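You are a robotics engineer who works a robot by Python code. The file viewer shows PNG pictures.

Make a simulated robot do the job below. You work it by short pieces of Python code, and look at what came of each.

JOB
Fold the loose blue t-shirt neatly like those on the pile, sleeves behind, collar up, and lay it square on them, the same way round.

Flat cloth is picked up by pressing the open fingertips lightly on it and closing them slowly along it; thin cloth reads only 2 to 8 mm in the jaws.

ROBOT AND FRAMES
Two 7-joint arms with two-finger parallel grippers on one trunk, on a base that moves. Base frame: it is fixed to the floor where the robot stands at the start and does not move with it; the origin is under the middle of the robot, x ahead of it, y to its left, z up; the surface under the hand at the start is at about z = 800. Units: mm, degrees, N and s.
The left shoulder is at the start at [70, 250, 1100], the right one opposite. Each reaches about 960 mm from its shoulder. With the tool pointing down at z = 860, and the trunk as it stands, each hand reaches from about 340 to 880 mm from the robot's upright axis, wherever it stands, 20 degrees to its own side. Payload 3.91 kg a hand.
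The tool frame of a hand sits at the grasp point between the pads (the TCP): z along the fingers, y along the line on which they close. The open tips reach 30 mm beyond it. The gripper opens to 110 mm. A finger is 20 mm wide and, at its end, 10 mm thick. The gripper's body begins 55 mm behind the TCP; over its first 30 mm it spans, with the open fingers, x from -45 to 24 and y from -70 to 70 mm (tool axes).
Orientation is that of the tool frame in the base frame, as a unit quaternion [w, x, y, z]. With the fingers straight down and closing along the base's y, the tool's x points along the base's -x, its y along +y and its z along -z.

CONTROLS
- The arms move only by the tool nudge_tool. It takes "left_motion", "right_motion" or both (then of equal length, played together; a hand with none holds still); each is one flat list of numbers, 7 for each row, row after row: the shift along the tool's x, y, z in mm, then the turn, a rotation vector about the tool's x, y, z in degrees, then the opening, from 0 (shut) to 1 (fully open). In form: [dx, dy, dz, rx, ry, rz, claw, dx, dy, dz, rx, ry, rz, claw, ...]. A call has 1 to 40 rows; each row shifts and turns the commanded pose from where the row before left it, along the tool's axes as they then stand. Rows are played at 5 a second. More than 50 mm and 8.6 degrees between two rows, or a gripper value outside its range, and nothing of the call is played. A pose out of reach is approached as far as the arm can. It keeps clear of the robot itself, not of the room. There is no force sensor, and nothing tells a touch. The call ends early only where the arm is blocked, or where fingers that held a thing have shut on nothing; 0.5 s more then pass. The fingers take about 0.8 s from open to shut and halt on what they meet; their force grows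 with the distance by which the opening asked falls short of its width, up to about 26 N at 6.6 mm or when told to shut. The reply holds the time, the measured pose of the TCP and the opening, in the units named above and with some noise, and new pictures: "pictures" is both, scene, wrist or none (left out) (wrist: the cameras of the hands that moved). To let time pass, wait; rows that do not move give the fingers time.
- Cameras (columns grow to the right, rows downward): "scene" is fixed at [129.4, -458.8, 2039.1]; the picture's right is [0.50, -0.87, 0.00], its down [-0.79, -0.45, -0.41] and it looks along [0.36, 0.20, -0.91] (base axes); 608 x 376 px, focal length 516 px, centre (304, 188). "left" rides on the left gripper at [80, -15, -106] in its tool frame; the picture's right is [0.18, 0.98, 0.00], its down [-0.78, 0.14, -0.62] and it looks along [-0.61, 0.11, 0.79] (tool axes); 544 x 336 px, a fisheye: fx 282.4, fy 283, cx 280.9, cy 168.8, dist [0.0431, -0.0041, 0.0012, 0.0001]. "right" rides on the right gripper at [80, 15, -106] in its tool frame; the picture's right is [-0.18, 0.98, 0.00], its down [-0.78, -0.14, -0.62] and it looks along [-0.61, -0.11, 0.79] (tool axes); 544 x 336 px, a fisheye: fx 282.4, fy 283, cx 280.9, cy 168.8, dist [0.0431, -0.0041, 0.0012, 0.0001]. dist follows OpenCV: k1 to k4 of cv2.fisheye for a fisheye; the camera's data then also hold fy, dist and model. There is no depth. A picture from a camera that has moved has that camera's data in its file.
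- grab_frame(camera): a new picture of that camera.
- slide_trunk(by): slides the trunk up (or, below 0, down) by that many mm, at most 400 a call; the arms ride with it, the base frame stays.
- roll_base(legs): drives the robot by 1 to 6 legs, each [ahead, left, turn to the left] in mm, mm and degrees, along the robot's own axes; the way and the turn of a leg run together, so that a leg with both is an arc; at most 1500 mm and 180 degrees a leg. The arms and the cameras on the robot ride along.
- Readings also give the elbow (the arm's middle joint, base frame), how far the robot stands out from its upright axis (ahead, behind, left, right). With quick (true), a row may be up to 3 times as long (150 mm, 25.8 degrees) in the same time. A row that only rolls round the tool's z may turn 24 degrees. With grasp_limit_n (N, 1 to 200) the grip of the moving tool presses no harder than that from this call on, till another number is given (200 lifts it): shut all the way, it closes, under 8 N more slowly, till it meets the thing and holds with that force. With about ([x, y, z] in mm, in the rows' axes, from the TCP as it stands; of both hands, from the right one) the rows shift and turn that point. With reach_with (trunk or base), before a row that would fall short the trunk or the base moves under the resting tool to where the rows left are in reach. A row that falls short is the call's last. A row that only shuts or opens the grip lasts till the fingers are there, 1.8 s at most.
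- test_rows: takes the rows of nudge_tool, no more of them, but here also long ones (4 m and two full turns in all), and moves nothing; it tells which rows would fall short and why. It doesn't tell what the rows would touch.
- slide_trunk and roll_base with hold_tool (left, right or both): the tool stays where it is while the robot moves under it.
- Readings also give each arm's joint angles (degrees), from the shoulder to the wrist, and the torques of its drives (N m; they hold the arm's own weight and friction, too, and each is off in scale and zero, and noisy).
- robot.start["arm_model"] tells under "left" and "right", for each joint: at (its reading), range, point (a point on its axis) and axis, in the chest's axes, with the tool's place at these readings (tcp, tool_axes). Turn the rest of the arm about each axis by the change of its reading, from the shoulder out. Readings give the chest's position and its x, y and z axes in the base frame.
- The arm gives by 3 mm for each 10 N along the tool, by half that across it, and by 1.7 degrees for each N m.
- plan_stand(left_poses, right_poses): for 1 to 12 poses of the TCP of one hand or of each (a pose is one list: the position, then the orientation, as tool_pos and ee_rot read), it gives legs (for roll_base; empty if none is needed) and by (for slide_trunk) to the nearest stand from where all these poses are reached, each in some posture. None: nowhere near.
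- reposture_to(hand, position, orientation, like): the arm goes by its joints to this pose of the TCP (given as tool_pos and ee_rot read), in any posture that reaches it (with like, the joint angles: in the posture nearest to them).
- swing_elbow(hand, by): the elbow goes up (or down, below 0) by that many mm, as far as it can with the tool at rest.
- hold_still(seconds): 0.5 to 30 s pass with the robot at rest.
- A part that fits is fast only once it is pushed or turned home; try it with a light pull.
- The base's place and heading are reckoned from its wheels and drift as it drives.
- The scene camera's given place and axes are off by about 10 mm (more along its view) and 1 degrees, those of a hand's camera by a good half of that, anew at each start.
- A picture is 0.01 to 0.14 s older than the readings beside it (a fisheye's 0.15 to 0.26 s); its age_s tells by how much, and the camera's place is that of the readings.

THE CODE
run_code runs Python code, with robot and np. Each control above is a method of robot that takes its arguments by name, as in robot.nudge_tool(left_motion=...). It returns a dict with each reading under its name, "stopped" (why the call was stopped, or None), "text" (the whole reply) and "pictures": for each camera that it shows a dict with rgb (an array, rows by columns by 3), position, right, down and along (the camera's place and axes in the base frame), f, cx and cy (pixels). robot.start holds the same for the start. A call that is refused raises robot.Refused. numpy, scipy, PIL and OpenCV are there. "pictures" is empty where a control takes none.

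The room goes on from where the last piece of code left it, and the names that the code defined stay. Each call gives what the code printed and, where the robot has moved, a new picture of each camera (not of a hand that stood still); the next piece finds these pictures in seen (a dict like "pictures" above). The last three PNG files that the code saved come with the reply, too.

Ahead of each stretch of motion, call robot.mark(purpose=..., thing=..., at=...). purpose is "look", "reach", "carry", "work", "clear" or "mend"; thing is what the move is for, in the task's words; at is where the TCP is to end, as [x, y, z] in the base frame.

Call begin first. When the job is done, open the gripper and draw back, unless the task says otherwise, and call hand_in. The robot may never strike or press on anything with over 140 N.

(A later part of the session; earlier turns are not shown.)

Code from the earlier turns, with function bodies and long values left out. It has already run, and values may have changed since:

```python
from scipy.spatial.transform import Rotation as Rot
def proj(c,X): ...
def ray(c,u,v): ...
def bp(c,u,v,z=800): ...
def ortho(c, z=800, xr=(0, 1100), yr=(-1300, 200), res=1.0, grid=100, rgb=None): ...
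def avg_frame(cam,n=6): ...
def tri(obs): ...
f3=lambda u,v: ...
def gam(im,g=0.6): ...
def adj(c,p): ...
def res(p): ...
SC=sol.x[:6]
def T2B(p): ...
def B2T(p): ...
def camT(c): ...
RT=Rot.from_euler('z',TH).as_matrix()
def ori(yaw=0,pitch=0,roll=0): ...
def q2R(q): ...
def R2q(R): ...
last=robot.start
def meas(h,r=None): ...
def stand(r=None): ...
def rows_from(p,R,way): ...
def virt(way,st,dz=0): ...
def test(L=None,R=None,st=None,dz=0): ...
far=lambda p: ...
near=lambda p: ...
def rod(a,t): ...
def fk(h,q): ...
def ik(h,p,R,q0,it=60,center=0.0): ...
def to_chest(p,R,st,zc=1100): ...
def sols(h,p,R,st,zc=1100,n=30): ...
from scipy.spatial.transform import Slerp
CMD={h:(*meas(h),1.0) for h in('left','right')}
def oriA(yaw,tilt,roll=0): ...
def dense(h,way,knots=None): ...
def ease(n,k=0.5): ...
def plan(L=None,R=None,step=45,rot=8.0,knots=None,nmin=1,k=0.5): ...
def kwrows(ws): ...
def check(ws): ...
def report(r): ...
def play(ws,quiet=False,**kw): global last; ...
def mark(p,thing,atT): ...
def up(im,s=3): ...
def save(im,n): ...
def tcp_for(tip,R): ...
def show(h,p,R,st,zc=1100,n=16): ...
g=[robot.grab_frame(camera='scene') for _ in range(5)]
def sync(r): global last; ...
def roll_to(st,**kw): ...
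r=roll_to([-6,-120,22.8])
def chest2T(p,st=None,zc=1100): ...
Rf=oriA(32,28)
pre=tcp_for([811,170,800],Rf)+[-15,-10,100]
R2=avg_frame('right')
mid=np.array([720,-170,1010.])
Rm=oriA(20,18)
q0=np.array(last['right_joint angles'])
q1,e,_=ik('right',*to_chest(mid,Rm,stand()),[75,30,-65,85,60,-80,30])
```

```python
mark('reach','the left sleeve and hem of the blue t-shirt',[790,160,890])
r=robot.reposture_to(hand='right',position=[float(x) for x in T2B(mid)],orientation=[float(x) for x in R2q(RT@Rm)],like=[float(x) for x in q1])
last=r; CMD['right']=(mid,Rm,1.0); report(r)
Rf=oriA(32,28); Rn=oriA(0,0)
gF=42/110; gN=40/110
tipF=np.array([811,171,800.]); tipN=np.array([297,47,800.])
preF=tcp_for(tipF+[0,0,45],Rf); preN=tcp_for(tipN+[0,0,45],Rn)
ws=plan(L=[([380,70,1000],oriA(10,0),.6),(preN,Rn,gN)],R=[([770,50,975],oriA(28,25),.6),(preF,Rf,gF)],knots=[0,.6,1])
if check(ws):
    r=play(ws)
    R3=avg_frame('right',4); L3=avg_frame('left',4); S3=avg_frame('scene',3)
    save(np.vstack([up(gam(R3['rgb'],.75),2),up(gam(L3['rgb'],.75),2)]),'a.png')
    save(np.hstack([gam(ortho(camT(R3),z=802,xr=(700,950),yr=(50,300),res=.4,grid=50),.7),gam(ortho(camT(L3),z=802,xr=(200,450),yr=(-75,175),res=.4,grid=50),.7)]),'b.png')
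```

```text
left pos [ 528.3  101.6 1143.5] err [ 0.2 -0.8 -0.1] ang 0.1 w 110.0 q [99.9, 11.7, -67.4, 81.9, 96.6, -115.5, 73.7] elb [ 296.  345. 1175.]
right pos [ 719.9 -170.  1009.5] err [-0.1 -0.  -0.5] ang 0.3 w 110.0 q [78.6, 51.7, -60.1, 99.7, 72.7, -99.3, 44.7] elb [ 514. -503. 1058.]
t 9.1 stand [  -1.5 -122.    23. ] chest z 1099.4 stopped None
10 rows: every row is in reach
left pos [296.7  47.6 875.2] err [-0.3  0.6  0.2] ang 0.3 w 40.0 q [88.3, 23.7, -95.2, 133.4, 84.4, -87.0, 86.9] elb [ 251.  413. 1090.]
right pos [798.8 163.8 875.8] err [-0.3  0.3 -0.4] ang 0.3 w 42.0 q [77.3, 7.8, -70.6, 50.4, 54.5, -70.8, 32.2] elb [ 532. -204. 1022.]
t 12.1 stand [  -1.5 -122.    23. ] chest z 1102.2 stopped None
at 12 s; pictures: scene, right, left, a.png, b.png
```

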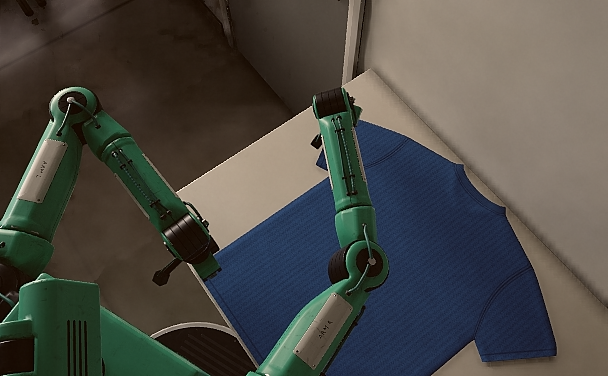

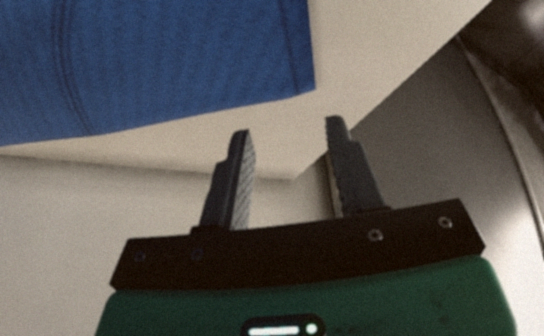

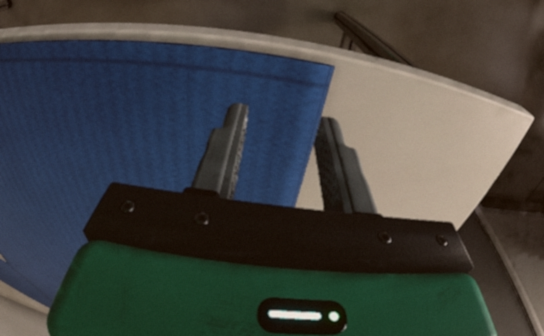

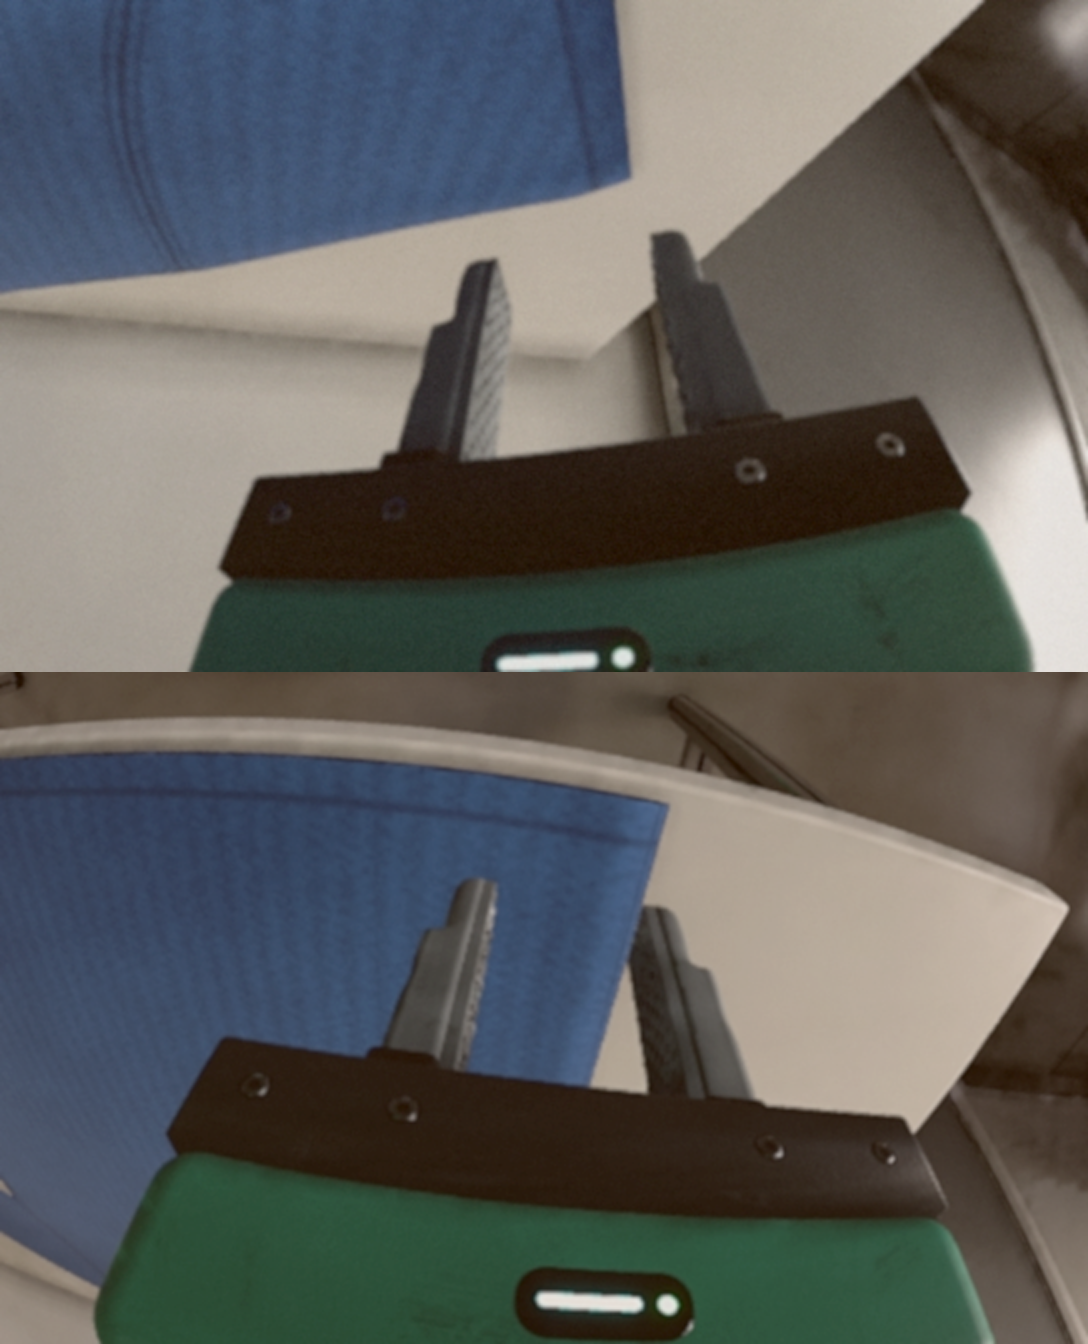

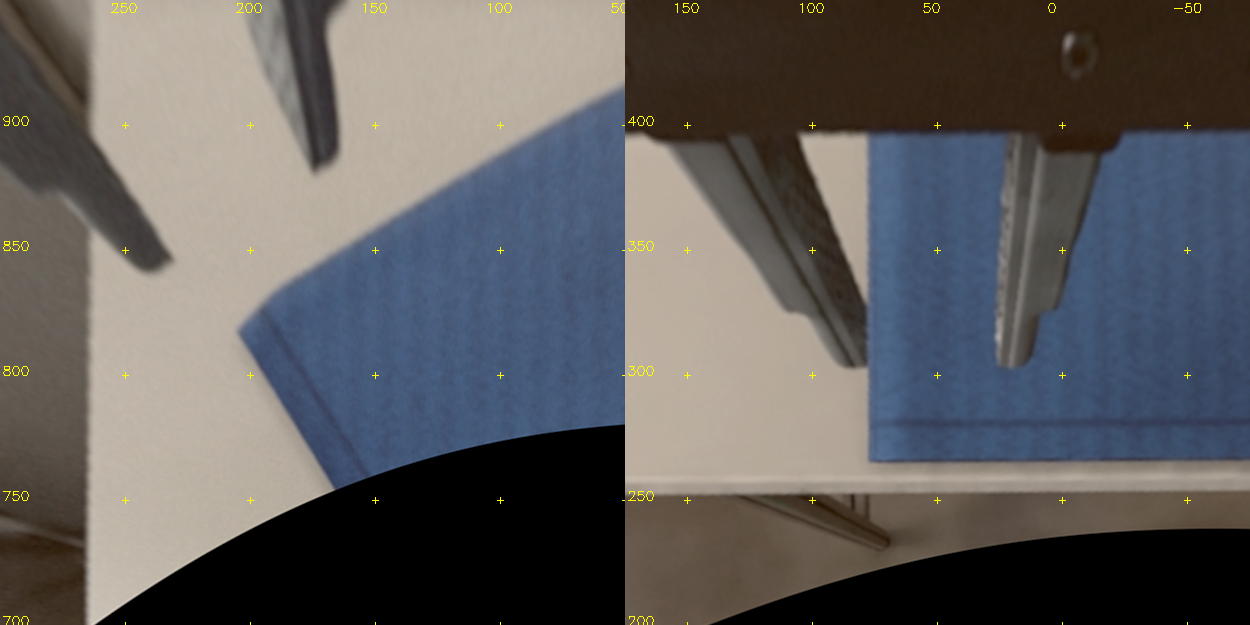

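```python
for h,c in(('right',R3),('left',L3)):
    p,R=meas(h); w=last[h+'_gripper_width']/2
    print(h,[(proj(camT(c),p+R@np.array([10,s*w,30]))[0]*2+.5).round() for s in(-1,1)])
def jz(h,r):
    x,Rx,Ps,As=fk(h,np.array(r[h+'_joint angles'])); return np.cross(As,x-Ps)[:,2]/1000
def fz(h,r,r0):
    J=jz(h,r)[:4]; d=(np.array(r[h+'_joint torques'])-np.array(r0[h+'_joint torques']))[:4]
    return -(J@d)/(J@J)
def tipz(h,r=None):
    p,R=meas(h,r); return p[2]+30*R[2,2]-10*abs(R[2,0])
tipF=np.array([811,166,800.]); tipN=np.array([292,49,800.])
mark('reach','the left sleeve and hem of the blue t-shirt',tcp_for(tipF,Rf))
def at(zL,zR): return {'left':[(tcp_for([*tipN[:2],zL],Rn),Rn,gN)],'right':[(tcp_for([*tipF[:2],zR],Rf),Rf,gF)]}
a=at(811,811); ws=plan(L=a['left'],R=a['right'],nmin=3)
r0=play(ws)
z={'left':811,'right':811}; done={'left':False,'right':False}
for i in range(6):
    for h in z:
        if not done[h]: z[h]-=2.5
    a=at(z['left'],z['right']); r=play({h:a[h] for h in z if not done[h]},quiet=True)
    for h in z:
        F=fz(h,r,r0); print(h,z[h],'tip %.1f'%tipz(h),'F %.1f'%F,r[h+'_joint torques'],end=' | ')
        if F>4 or tipz(h)-z[h]>1.5: done[h]=True
    print()
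    if all(done.values()): break
report(r)
```

```text
right [array([482., 248.]), array([633., 224.])]
left [array([494., 224.]), array([640., 247.])]
left pos [291.1  49.2 842. ] err [-0.9  0.2  1. ] ang 0.3 w 40.0 q [85.0, 24.0, -98.7, 133.5, 78.9, -85.6, 87.2] elb [ 249.  414. 1067.]
right pos [798.8 158.9 841.4] err [-0.2  0.3 -0.8] ang 0.3 w 42.0 q [74.6, 8.1, -70.9, 50.1, 53.1, -68.3, 32.2] elb [ 529. -209. 1003.]
t 13.2 stand [  -1.5 -122.    23. ] chest z 1102.2 stopped None
left 808.5 tip 809.0 F -0.4 [17.61, 0.32, 9.73, 1.17, 0.06, -0.1, -0.24] | right 808.5 tip 807.7 F 0.5 [29.31, -0.71, 6.75, 3.37, -0.25, 0.34, 0.03] | 
left 806.0 tip 806.5 F 0.9 [17.03, 0.1, 9.51, 1.2, 0.05, -0.17, -0.22] | right 806.0 tip 805.5 F -0.2 [29.81, -0.66, 6.78, 3.73, -0.22, 0.23, 0.08] | 
left 803.5 tip 804.5 F 0.9 [17.13, 0.44, 9.56, 0.75, 0.14, -0.17, -0.26] | right 803.5 tip 803.2 F 0.8 [28.99, -0.97, 6.68, 3.39, -0.24, 0.27, 0.05] | 
left 801.0 tip 803.9 F 4.2 [16.2, 1.1, 8.56, 0.9, 0.15, 0.07, -0.29] | right 801.0 tip 800.8 F 0.3 [29.41, -0.86, 6.84, 3.46, -0.31, 0.32, 0.01] | 
left 801.0 tip 803.9 F 5.1 [16.08, 0.23, 8.03, 1.15, 0.01, 0.04, -0.28] | right 798.5 tip 798.5 F 0.4 [29.22, -0.82, 7.12, 3.51, -0.14, 0.38, -0.05] | 
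left 801.0 tip 803.9 F 5.2 [15.66, 0.27, 8.43, 1.02, 0.01, -0.07, -0.23] | right 796.0 tip 796.1 F 0.7 [29.03, -1.49, 6.83, 3.48, -0.23, 0.26, 0.12] | 
left pos [291.2  49.2 833.9] err [-0.8  0.2  2.9] ang 0.2 w 39.8 q [84.2, 24.1, -99.5, 133.1, 77.6, -85.2, 87.0] elb [ 248.  414. 1061.]
right pos [799.2 158.3 827.3] err [ 0.1 -0.3  0.1] ang 0.3 w 42.0 q [73.6, 7.8, -71.0, 49.2, 52.5, -67.1, 32.0] elb [ 527. -208.  997.]
t 16.7 stand [  -1.5 -122.    23. ] chest z 1102.2 stopped None
at 17 s; pictures: scene, right, left
```

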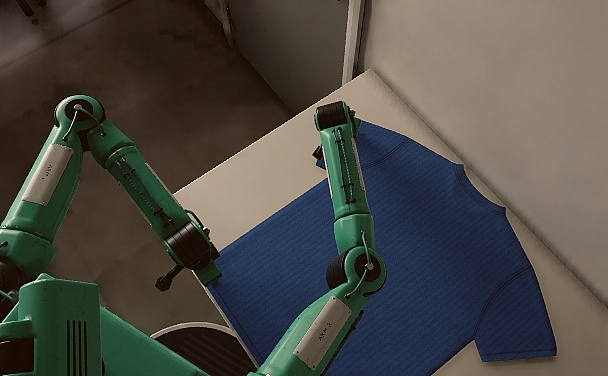

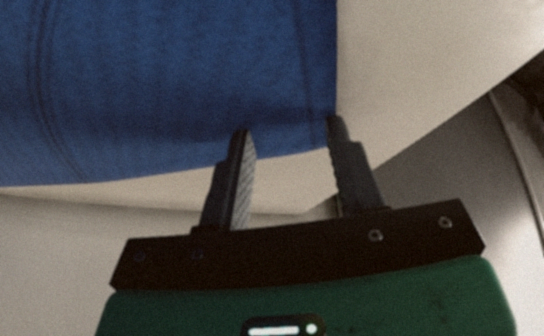

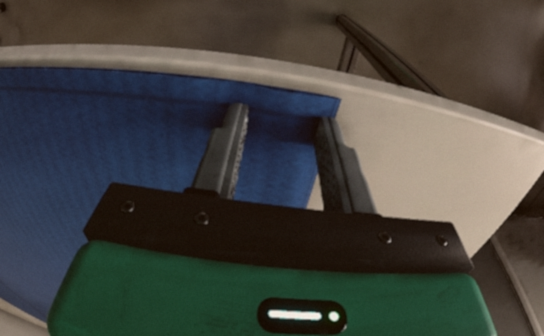

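```python
for i in range(4):
    z['right']-=2.5
    r=play({'right':at(z['left'],z['right'])['right']},quiet=True); F=fz('right',r,r0)
    print(z['right'],'tip %.1f F %.1f'%(tipz('right'),F),r['right_joint torques'])
    if F>3.5: break
R4=avg_frame('right',3); L4=avg_frame('left',3)
def crop(c,s=4): return up(gam(c['rgb'][40:240,160:420],.7),s)
save(np.hstack([crop(R4,3),crop(L4,3)]),'a.png')
```

```text
793.5 tip 793.9 F 1.0 [28.88, -0.2, 6.41, 3.97, -0.25, 0.2, 0.11]
791.0 tip 793.3 F 4.6 [26.01, -0.16, 5.9, 2.71, -0.05, 0.07, 0.06]
at 18 s; pictures: scene, a.png
```

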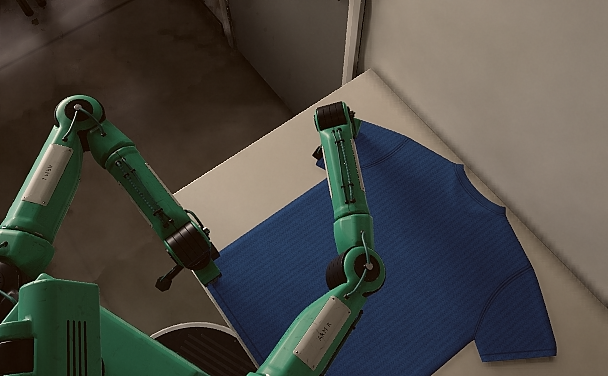

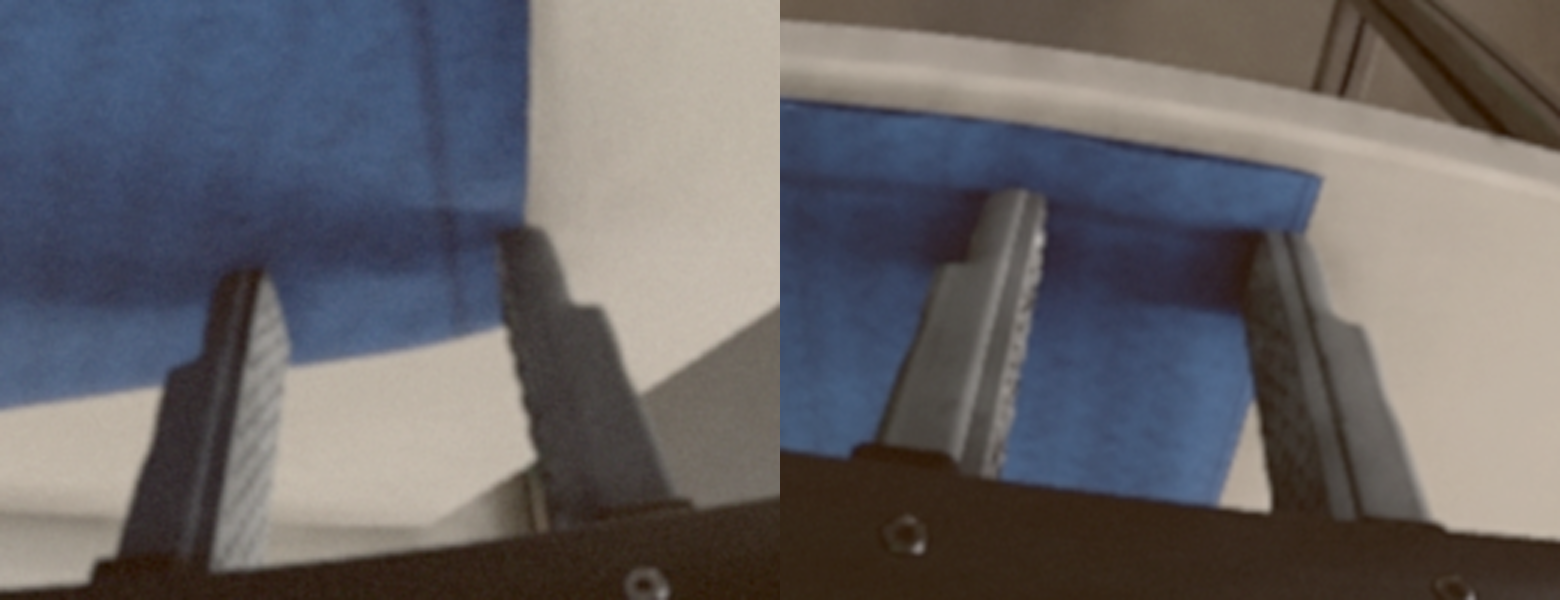

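```python
def pinch(shifts,n=6):
    ws={}
    for h,s in shifts.items():
        p,R,g=CMD[h]; ws[h]=[(p+np.asarray(s,float)*min(i/n,1),R,max(g*(1-i/n),0)) for i in range(1,n+3)]
    return play(ws)
mark('work','pinch the left sleeve and hem of the blue t-shirt',CMD['right'][0]-17*Rf[:,1])
r=pinch({'left':-16*Rn[:,1],'right':-17*Rf[:,1]})
R4=avg_frame('right',3); L4=avg_frame('left',3)
save(np.hstack([crop(R4,3),crop(L4,3)]),'a.png')
```

```text
left pos [291.3  33.2 833.7] err [-0.7  0.2  2.7] ang 0.2 w 5.9 q [83.7, 21.3, -99.1, 132.3, 77.7, -85.6, 88.8] elb [ 261.  399. 1058.]
right pos [807.4 144.9 824.5] err [-0.7  0.8  2.3] ang 0.3 w 4.6 q [73.2, 9.1, -70.4, 49.3, 52.7, -66.7, 30.8] elb [ 528. -216.  994.]
t 19.3 stand [  -1.5 -122.    23. ] chest z 1102.5 stopped None
at 19 s; pictures: scene, right, left, a.png
```

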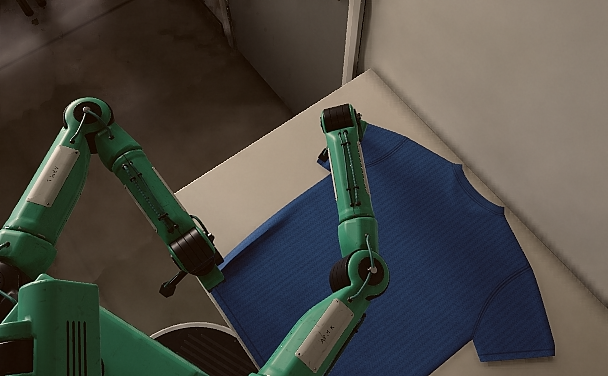

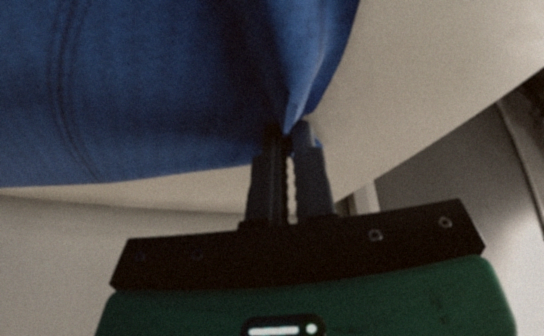

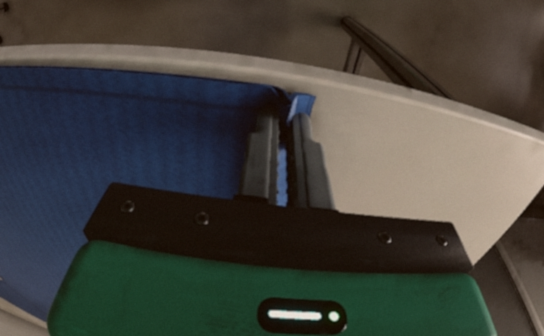

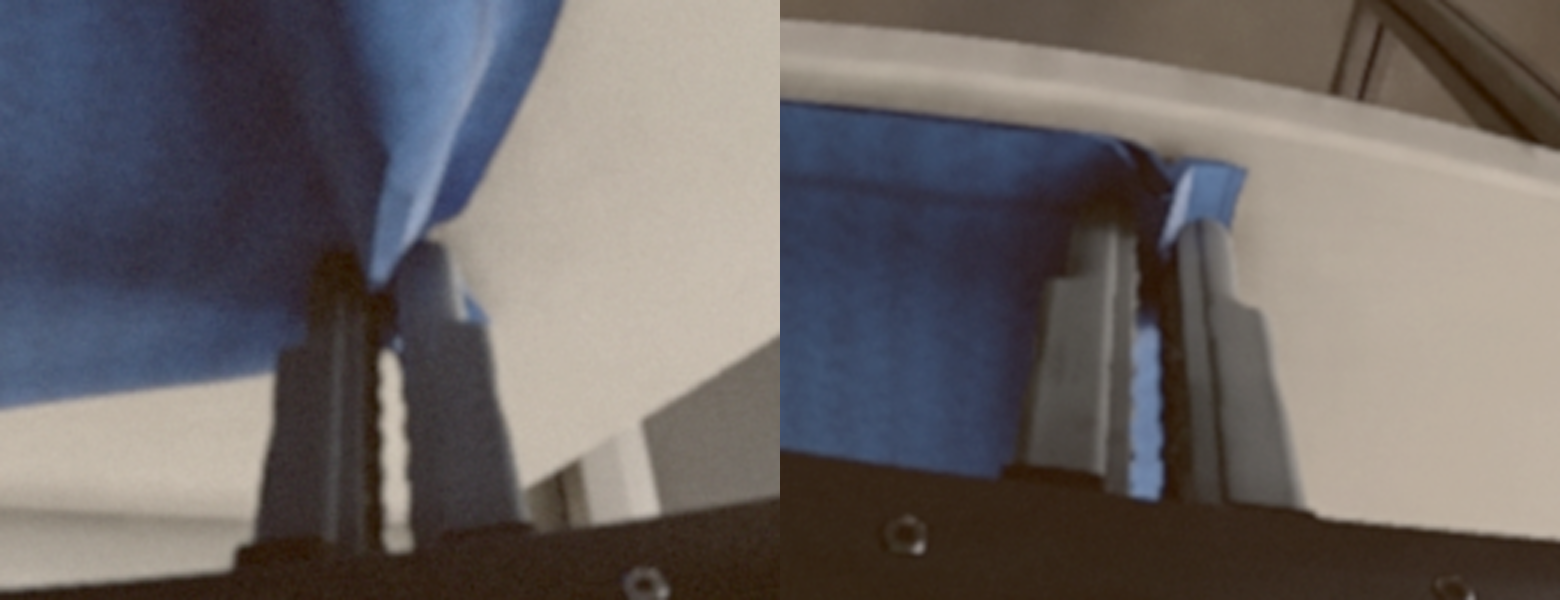

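```python
def tip_of(h): p,R,_=CMD[h]; return p+30*R[:,2]
def arc(h,end,H,Rend,n=9,Rmid=None):
    t0=tip_of(h); end=np.asarray(end,float); sl=Slerp([0,1],Rot.from_matrix([CMD[h][1],Rend])); out=[]
    for ph in np.linspace(0,np.pi,n)[1:]:
        s=(1-np.cos(ph))/2; t=t0+(end-t0)*s+[0,0,H*np.sin(ph)]; R=sl(ph/np.pi).as_matrix()
        out.append((t-30*R[:,2],R,0.))
    return out
print(tip_of('left'),tip_of('right'))
wl=arc('left',[292,-119,822],58,oriA(0,0,22)); wr=arc('right',[820,-238,820],155,oriA(-22,12,28))
ws=plan(L=wl,R=wr,knots=np.arange(9),step=38,rot=6)
if check(ws):
    mark('work','fold the left side of the blue t-shirt over its back',wr[-1][0]); r=play(ws)
    S=avg_frame('scene',3); save(gam(ortho(camT(adj(S,SC)),z=804,xr=(150,1100),yr=(-800,350)),.75),'a.png')
```

```text
[292.  33. 801.] [820.01 151.58 795.69]
21 rows: left hand would fall short: row 17, 18, 19, 20, 21 (row 17: the arm would meet the robot's body; short by 5.0 mm and 1.0 degrees; the last pose is in reach with the trunk moved by 100.0 mm; with reach_with the robot looks for a place from which the rows are in reach)
at 19 s; pictures: scene
```

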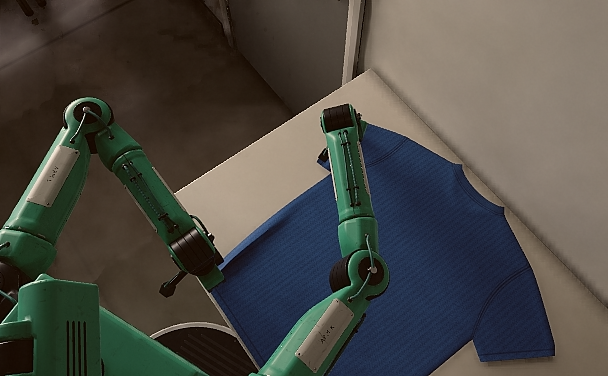

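```python
for Rl in (oriA(0,-10,18),oriA(0,-10,10),oriA(0,0,8),oriA(0,-10,0)):
    wl=arc('left',[292,-119,822],58,Rl)
    ws=plan(L=wl,R=wr,knots=np.arange(9),step=38,rot=6)
    if check(ws):
        print(Rl)
        mark('work','fold the left side of the blue t-shirt over its back',wr[-1][0]); r=play(ws)
        S=avg_frame('scene',3); save(gam(ortho(camT(adj(S,SC)),z=804,xr=(150,1100),yr=(-800,350)),.75),'a.png')
        break
```

```text
21 rows: every row is in reach
[[-0.98  0.   -0.17]
 [-0.05  0.95  0.3 ]
 [ 0.17  0.31 -0.94]]
left pos [ 297.  -128.8  850.7] err [-0.2 -0.6  0.6] ang 0.2 w 5.6 q [88.1, -13.9, -99.3, 107.3, 98.2, -98.2, 100.3] elb [ 362.  179. 1083.]
right pos [ 809.5 -248.1  845.9] err [ 0.4  0.3 -0. ] ang 0.1 w 4.1 q [53.8, 58.6, -50.5, 87.6, 71.0, -66.2, 69.7] elb [ 461. -558.  978.]
t 24.6 stand [  -1.5 -122.    23. ] chest z 1098.6 stopped None
at 25 s; pictures: scene, right, left, a.png
```

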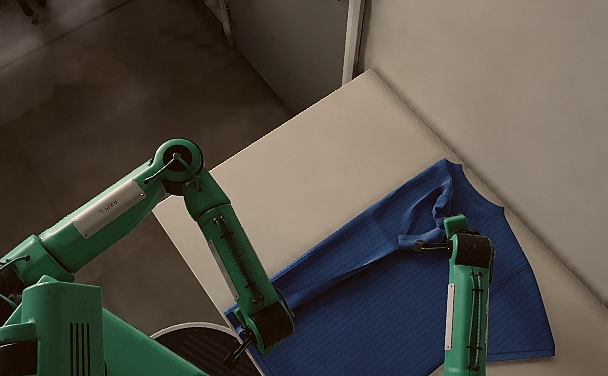

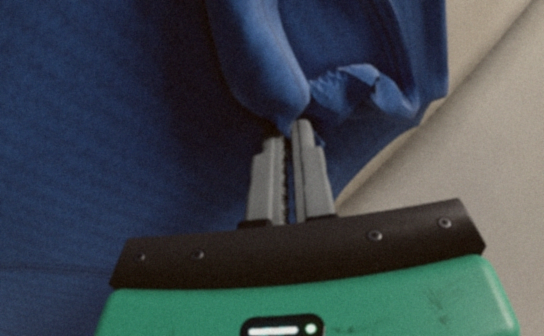

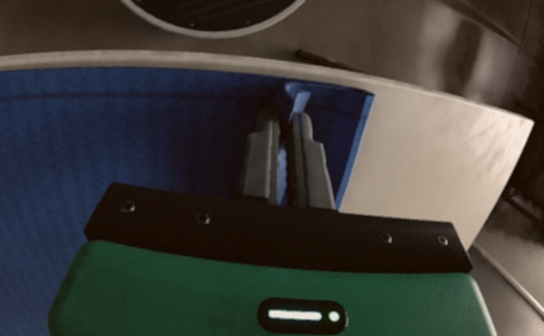

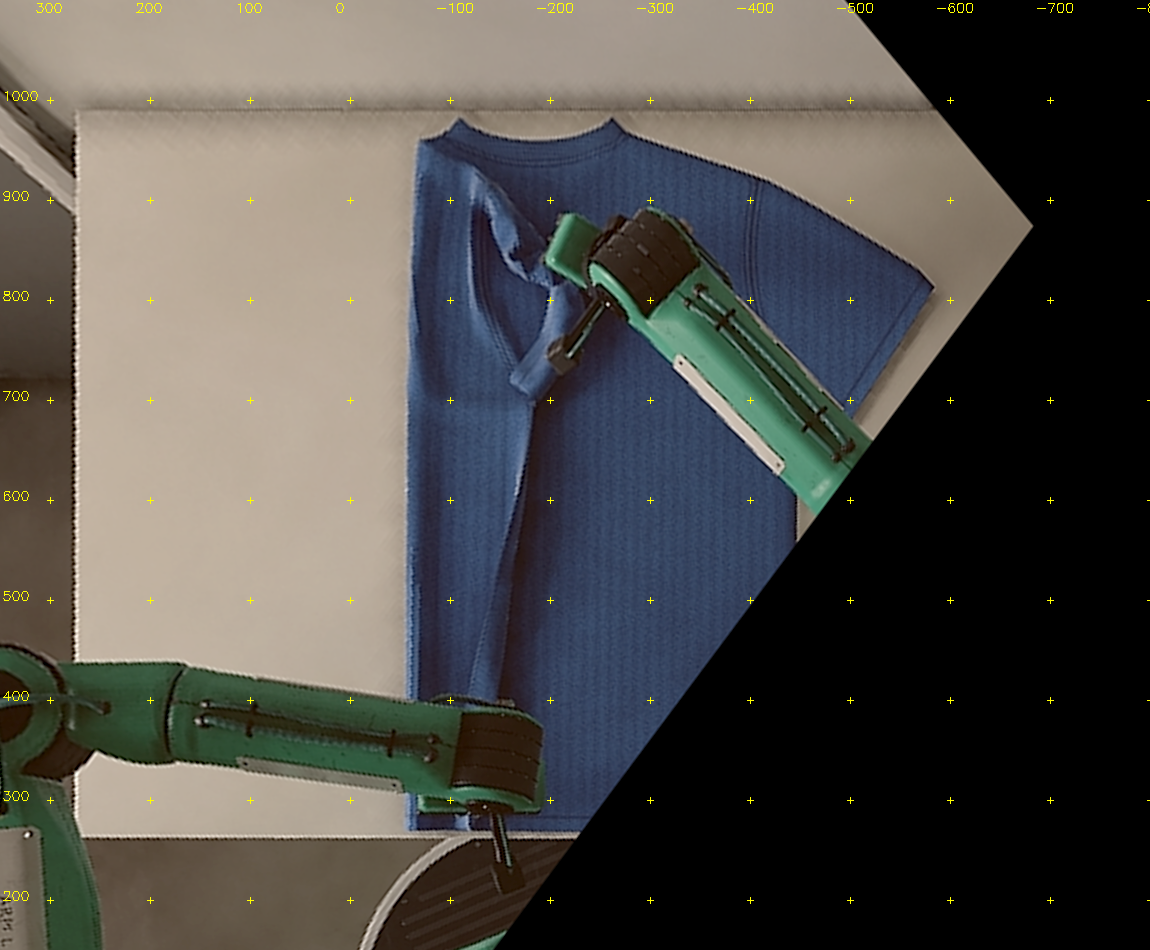

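```python
S=avg_frame('scene',8); R5=avg_frame('right',5); L5=avg_frame('left',5)
def scn(S,z=804,**k): return gam(ortho(camT(adj(S,SC)),z=z,**k),.65)
save(np.hstack([scn(S,xr=(620,1020),yr=(-350,0),res=.5,grid=50),gam(ortho(camT(R5),z=808,xr=(620,1020),yr=(-350,0),res=.5,grid=50),.65)]),'a.png')
save(np.hstack([crop(R5,3),crop(L5,3)]),'b.png')
save(gam(ortho(camT(L5),z=806,xr=(230,480),yr=(-300,50),res=.4,grid=50),.65),'c.png')
```

```text
at 25 s; pictures: a.png, b.png, c.png
```

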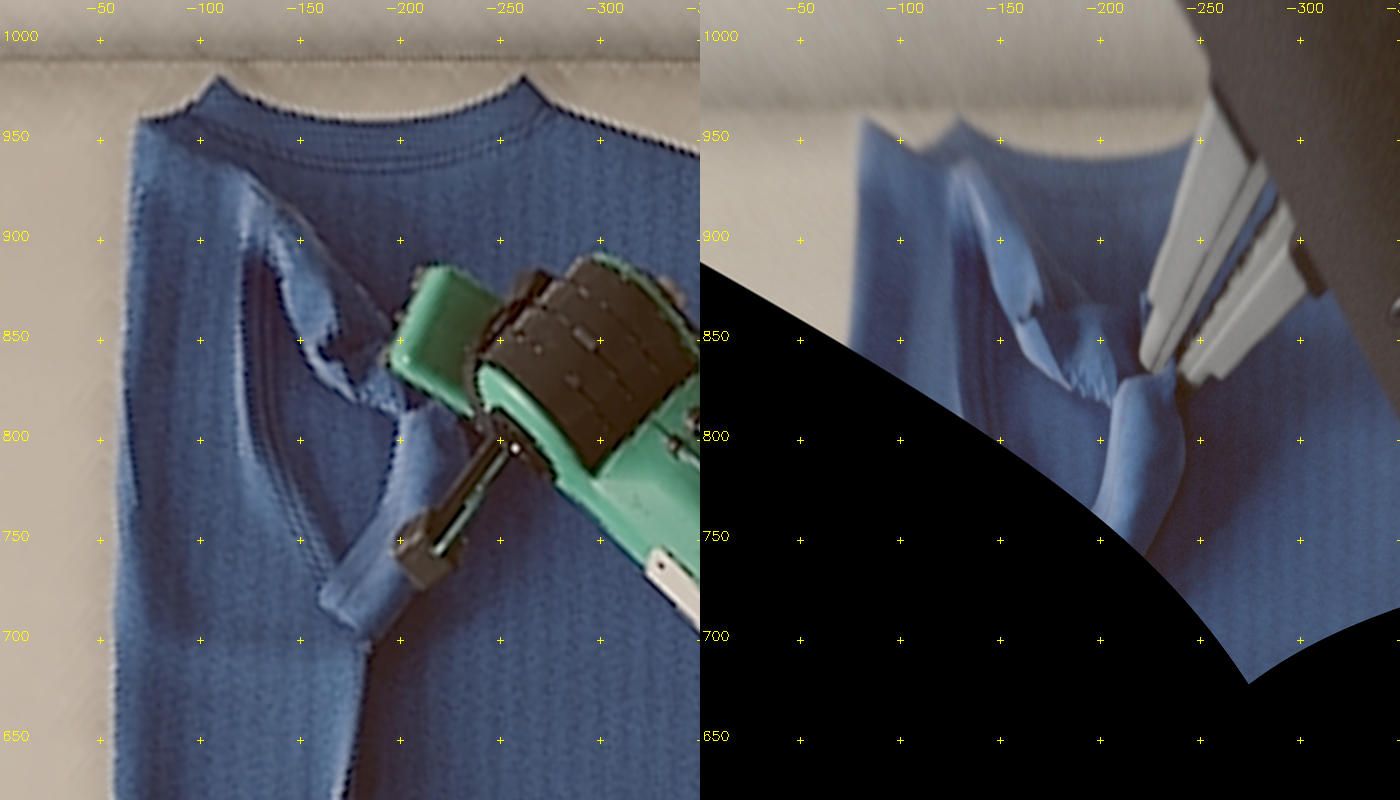

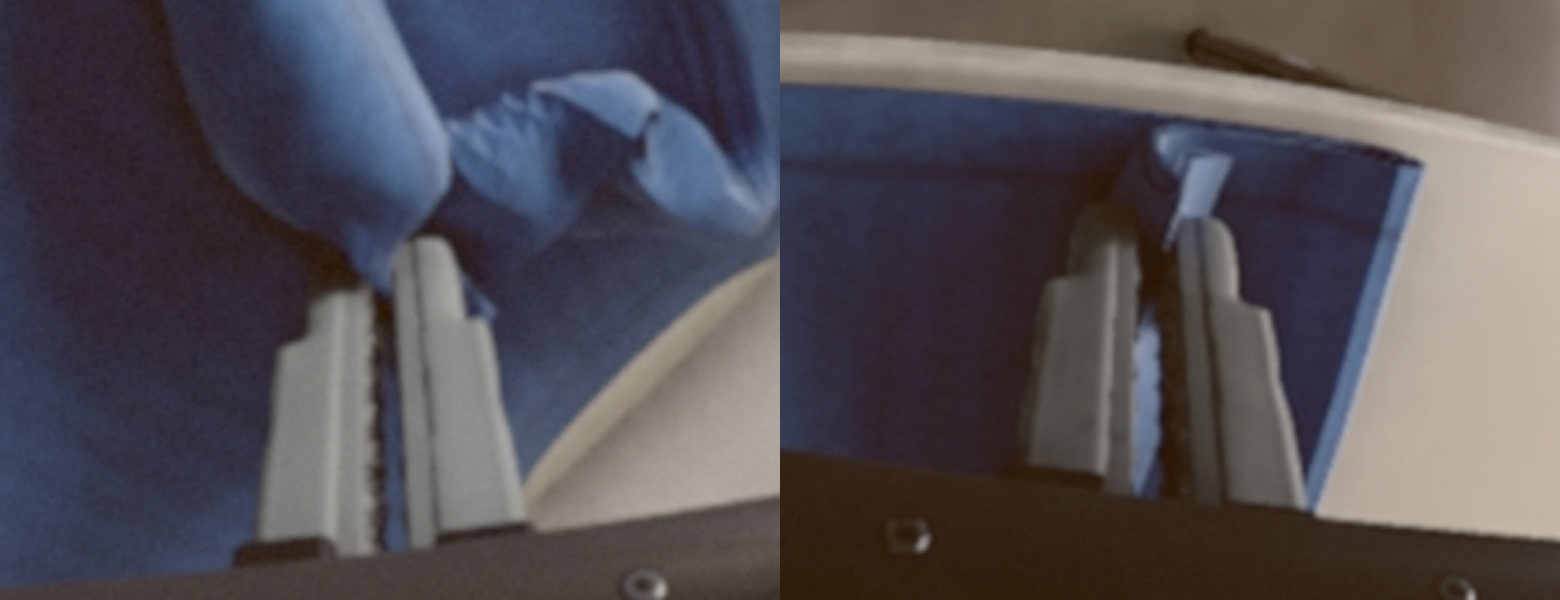

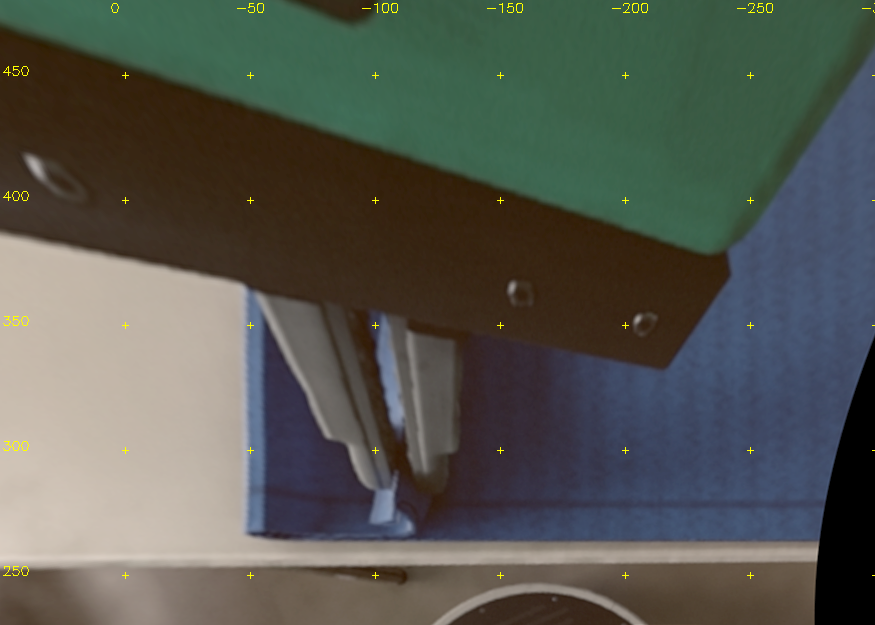

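```python
def off(h,d,g,R=None): return (CMD[h][0]+np.asarray(d,float),CMD[h][1] if R is None else R,g)
g1=34/110
wl=[off('left',[0,3,-5],0),off('left',[0,-3,-4],g1*.5),off('left',[0,-10,-2],g1),off('left',[0,-22,0],g1),off('left',[0,-36,6],g1),off('left',[0,-42,25],g1),off('left',[0,-36,55],g1),off('left',[0,-20,80],g1)]
wr=[off('right',[0,4,-6],0),off('right',[0,-3,-5],g1*.5),off('right',[-3,-12,-3],g1),off('right',[-8,-28,-1],g1),off('right',[-14,-48,5],g1),off('right',[-18,-60,25],g1),off('right',[-18,-58,60],g1),off('right',[-10,-45,95],g1)]
ws={'left':wl,'right':wr}
if check(ws):
    mark('clear','let go of the left side of the blue t-shirt',wr[-1][0]); r=play(ws)
    S=avg_frame('scene',6); R5=avg_frame('right',4); L5=avg_frame('left',4)
    save(scn(S,xr=(220,1020),yr=(-650,100),res=.7),'a.png')
    save(np.vstack([up(gam(R5['rgb'],.7),2),up(gam(L5['rgb'],.7),2)]),'b.png')
```

```text
8 rows: every row is in reach
left pos [ 296.1 -147.5  929.8] err [-1.1  0.6 -0.3] ang 0.2 w 33.6 q [96.9, -16.1, -92.3, 105.9, 108.0, -100.3, 100.7] elb [ 360.  163. 1145.]
right pos [ 799.1 -292.4  940.7] err [ 0.   1.  -0.2] ang 0.3 w 34.0 q [59.4, 64.8, -47.0, 91.1, 77.7, -74.4, 68.0] elb [ 450. -588. 1019.]
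t 27.4 stand [  -1.5 -122.    23. ] chest z 1100.3 stopped None
at 27 s; pictures: scene, right, left, a.png, b.png
```

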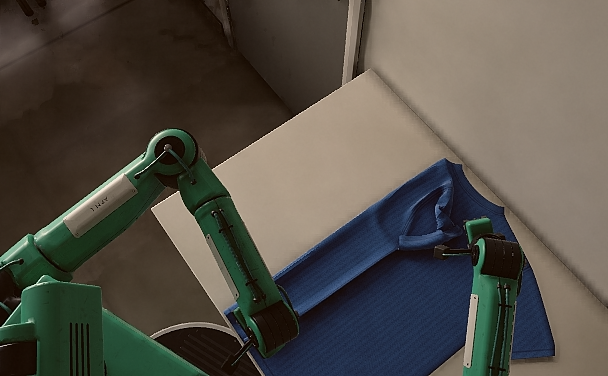

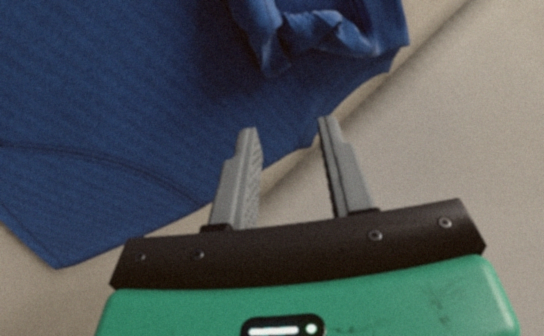

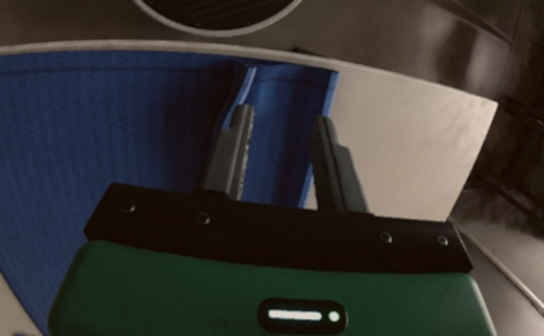

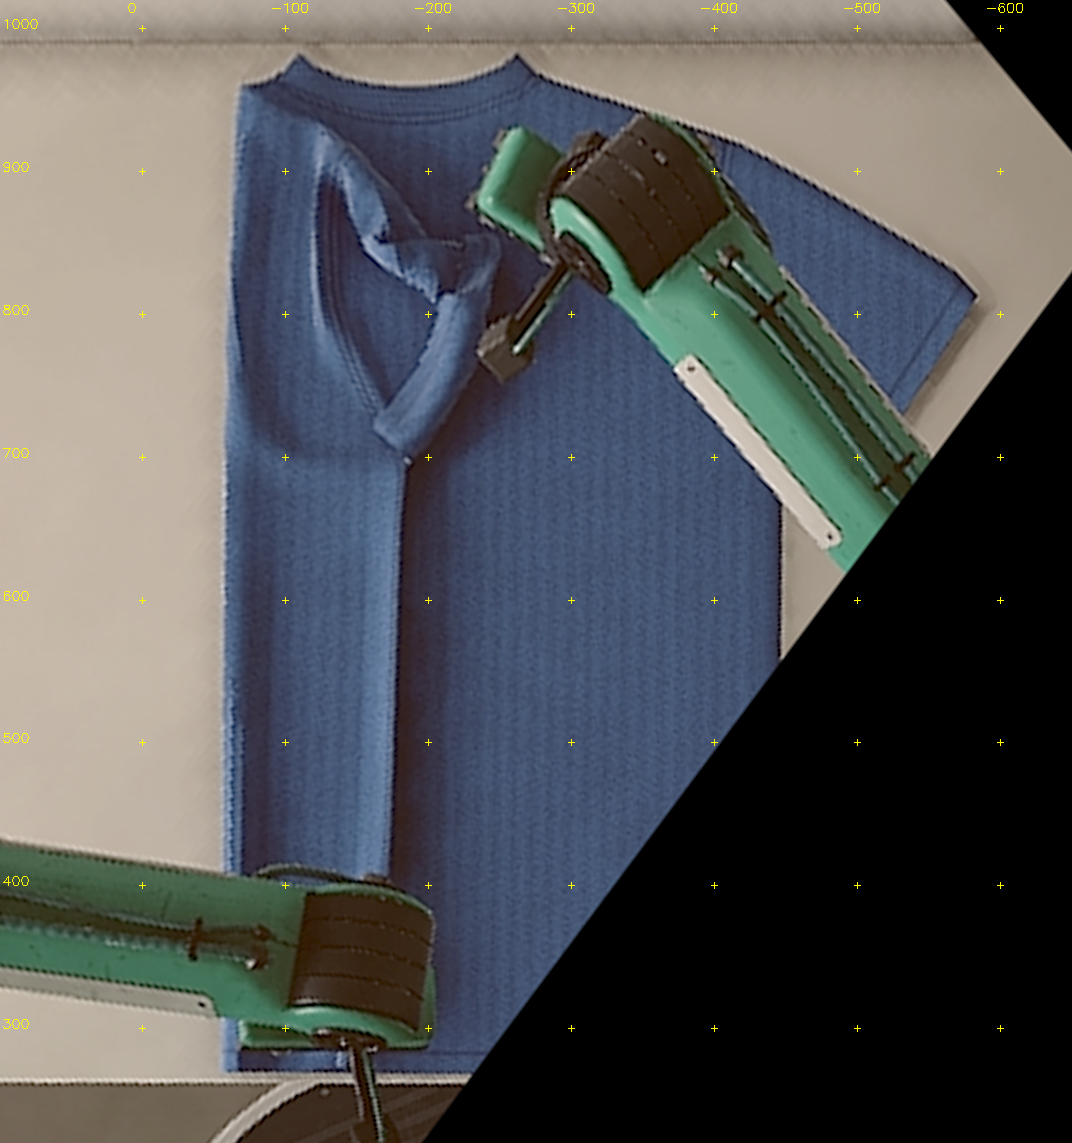

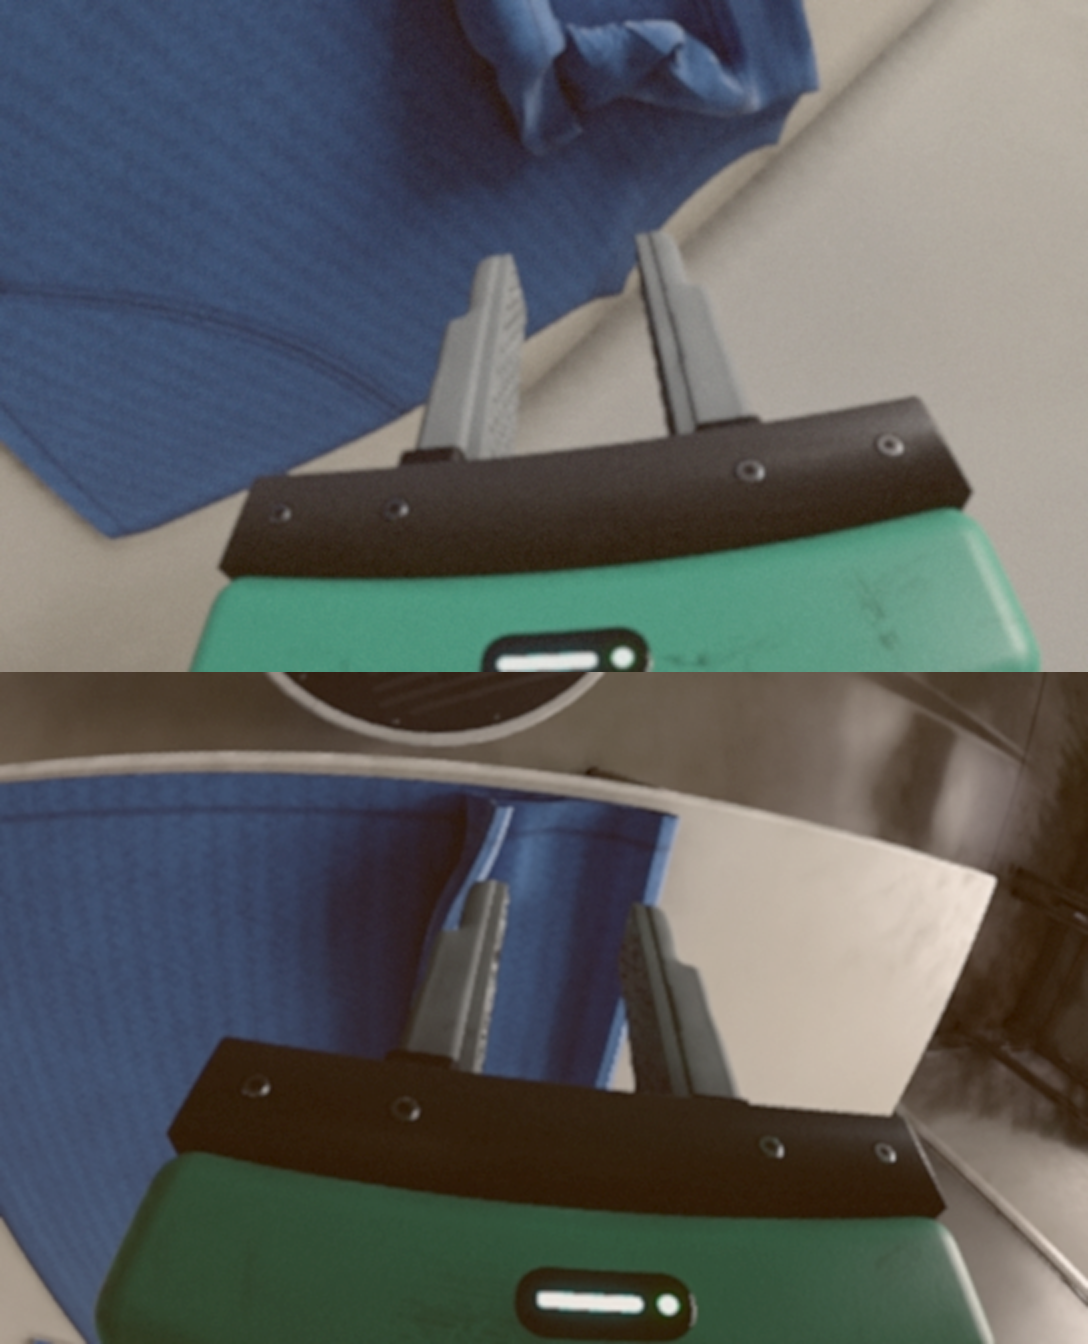

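```python
ws=plan(L=[([297,-100,915],oriA(0,-5,5),.4)],R=[([775,-205,945],oriA(-5,0,5),.7)],nmin=4)
if check(ws):
    mark('reach','the rolled left sleeve of the blue t-shirt',[775,-205,945]); r=play(ws)
    R6=avg_frame('right',6); L6=avg_frame('left',5); S=avg_frame('scene',4)
    save(up(gam(R6['rgb'][:240,80:500],.65),4),'a.png')
    save(np.hstack([gam(ortho(camT(R6),z=812,xr=(660,1000),yr=(-350,0),res=.5,grid=50),.6),gam(ortho(camT(R5),z=812,xr=(660,1000),yr=(-350,0),res=.5,grid=50),.6)]),'b.png')
    save(up(gam(L6['rgb'][:240,80:500],.65),3),'c.png')
```

```text
6 rows: every row is in reach
left pos [295.2 -99.5 914.9] err [-1.8  0.5 -0.1] ang 0.2 w 43.6 q [93.7, -3.2, -91.5, 119.1, 97.9, -90.9, 99.3] elb [ 346.  252. 1126.]
right pos [ 775.  -204.4  944.6] err [-0.   0.6 -0.4] ang 0.1 w 77.0 q [73.2, 47.0, -56.5, 79.1, 77.0, -103.7, 54.9] elb [ 522. -476. 1029.]
t 29.1 stand [  -1.5 -122.    23. ] chest z 1100.1 stopped None
at 29 s; pictures: scene, right, left, a.png, b.png, c.png
```

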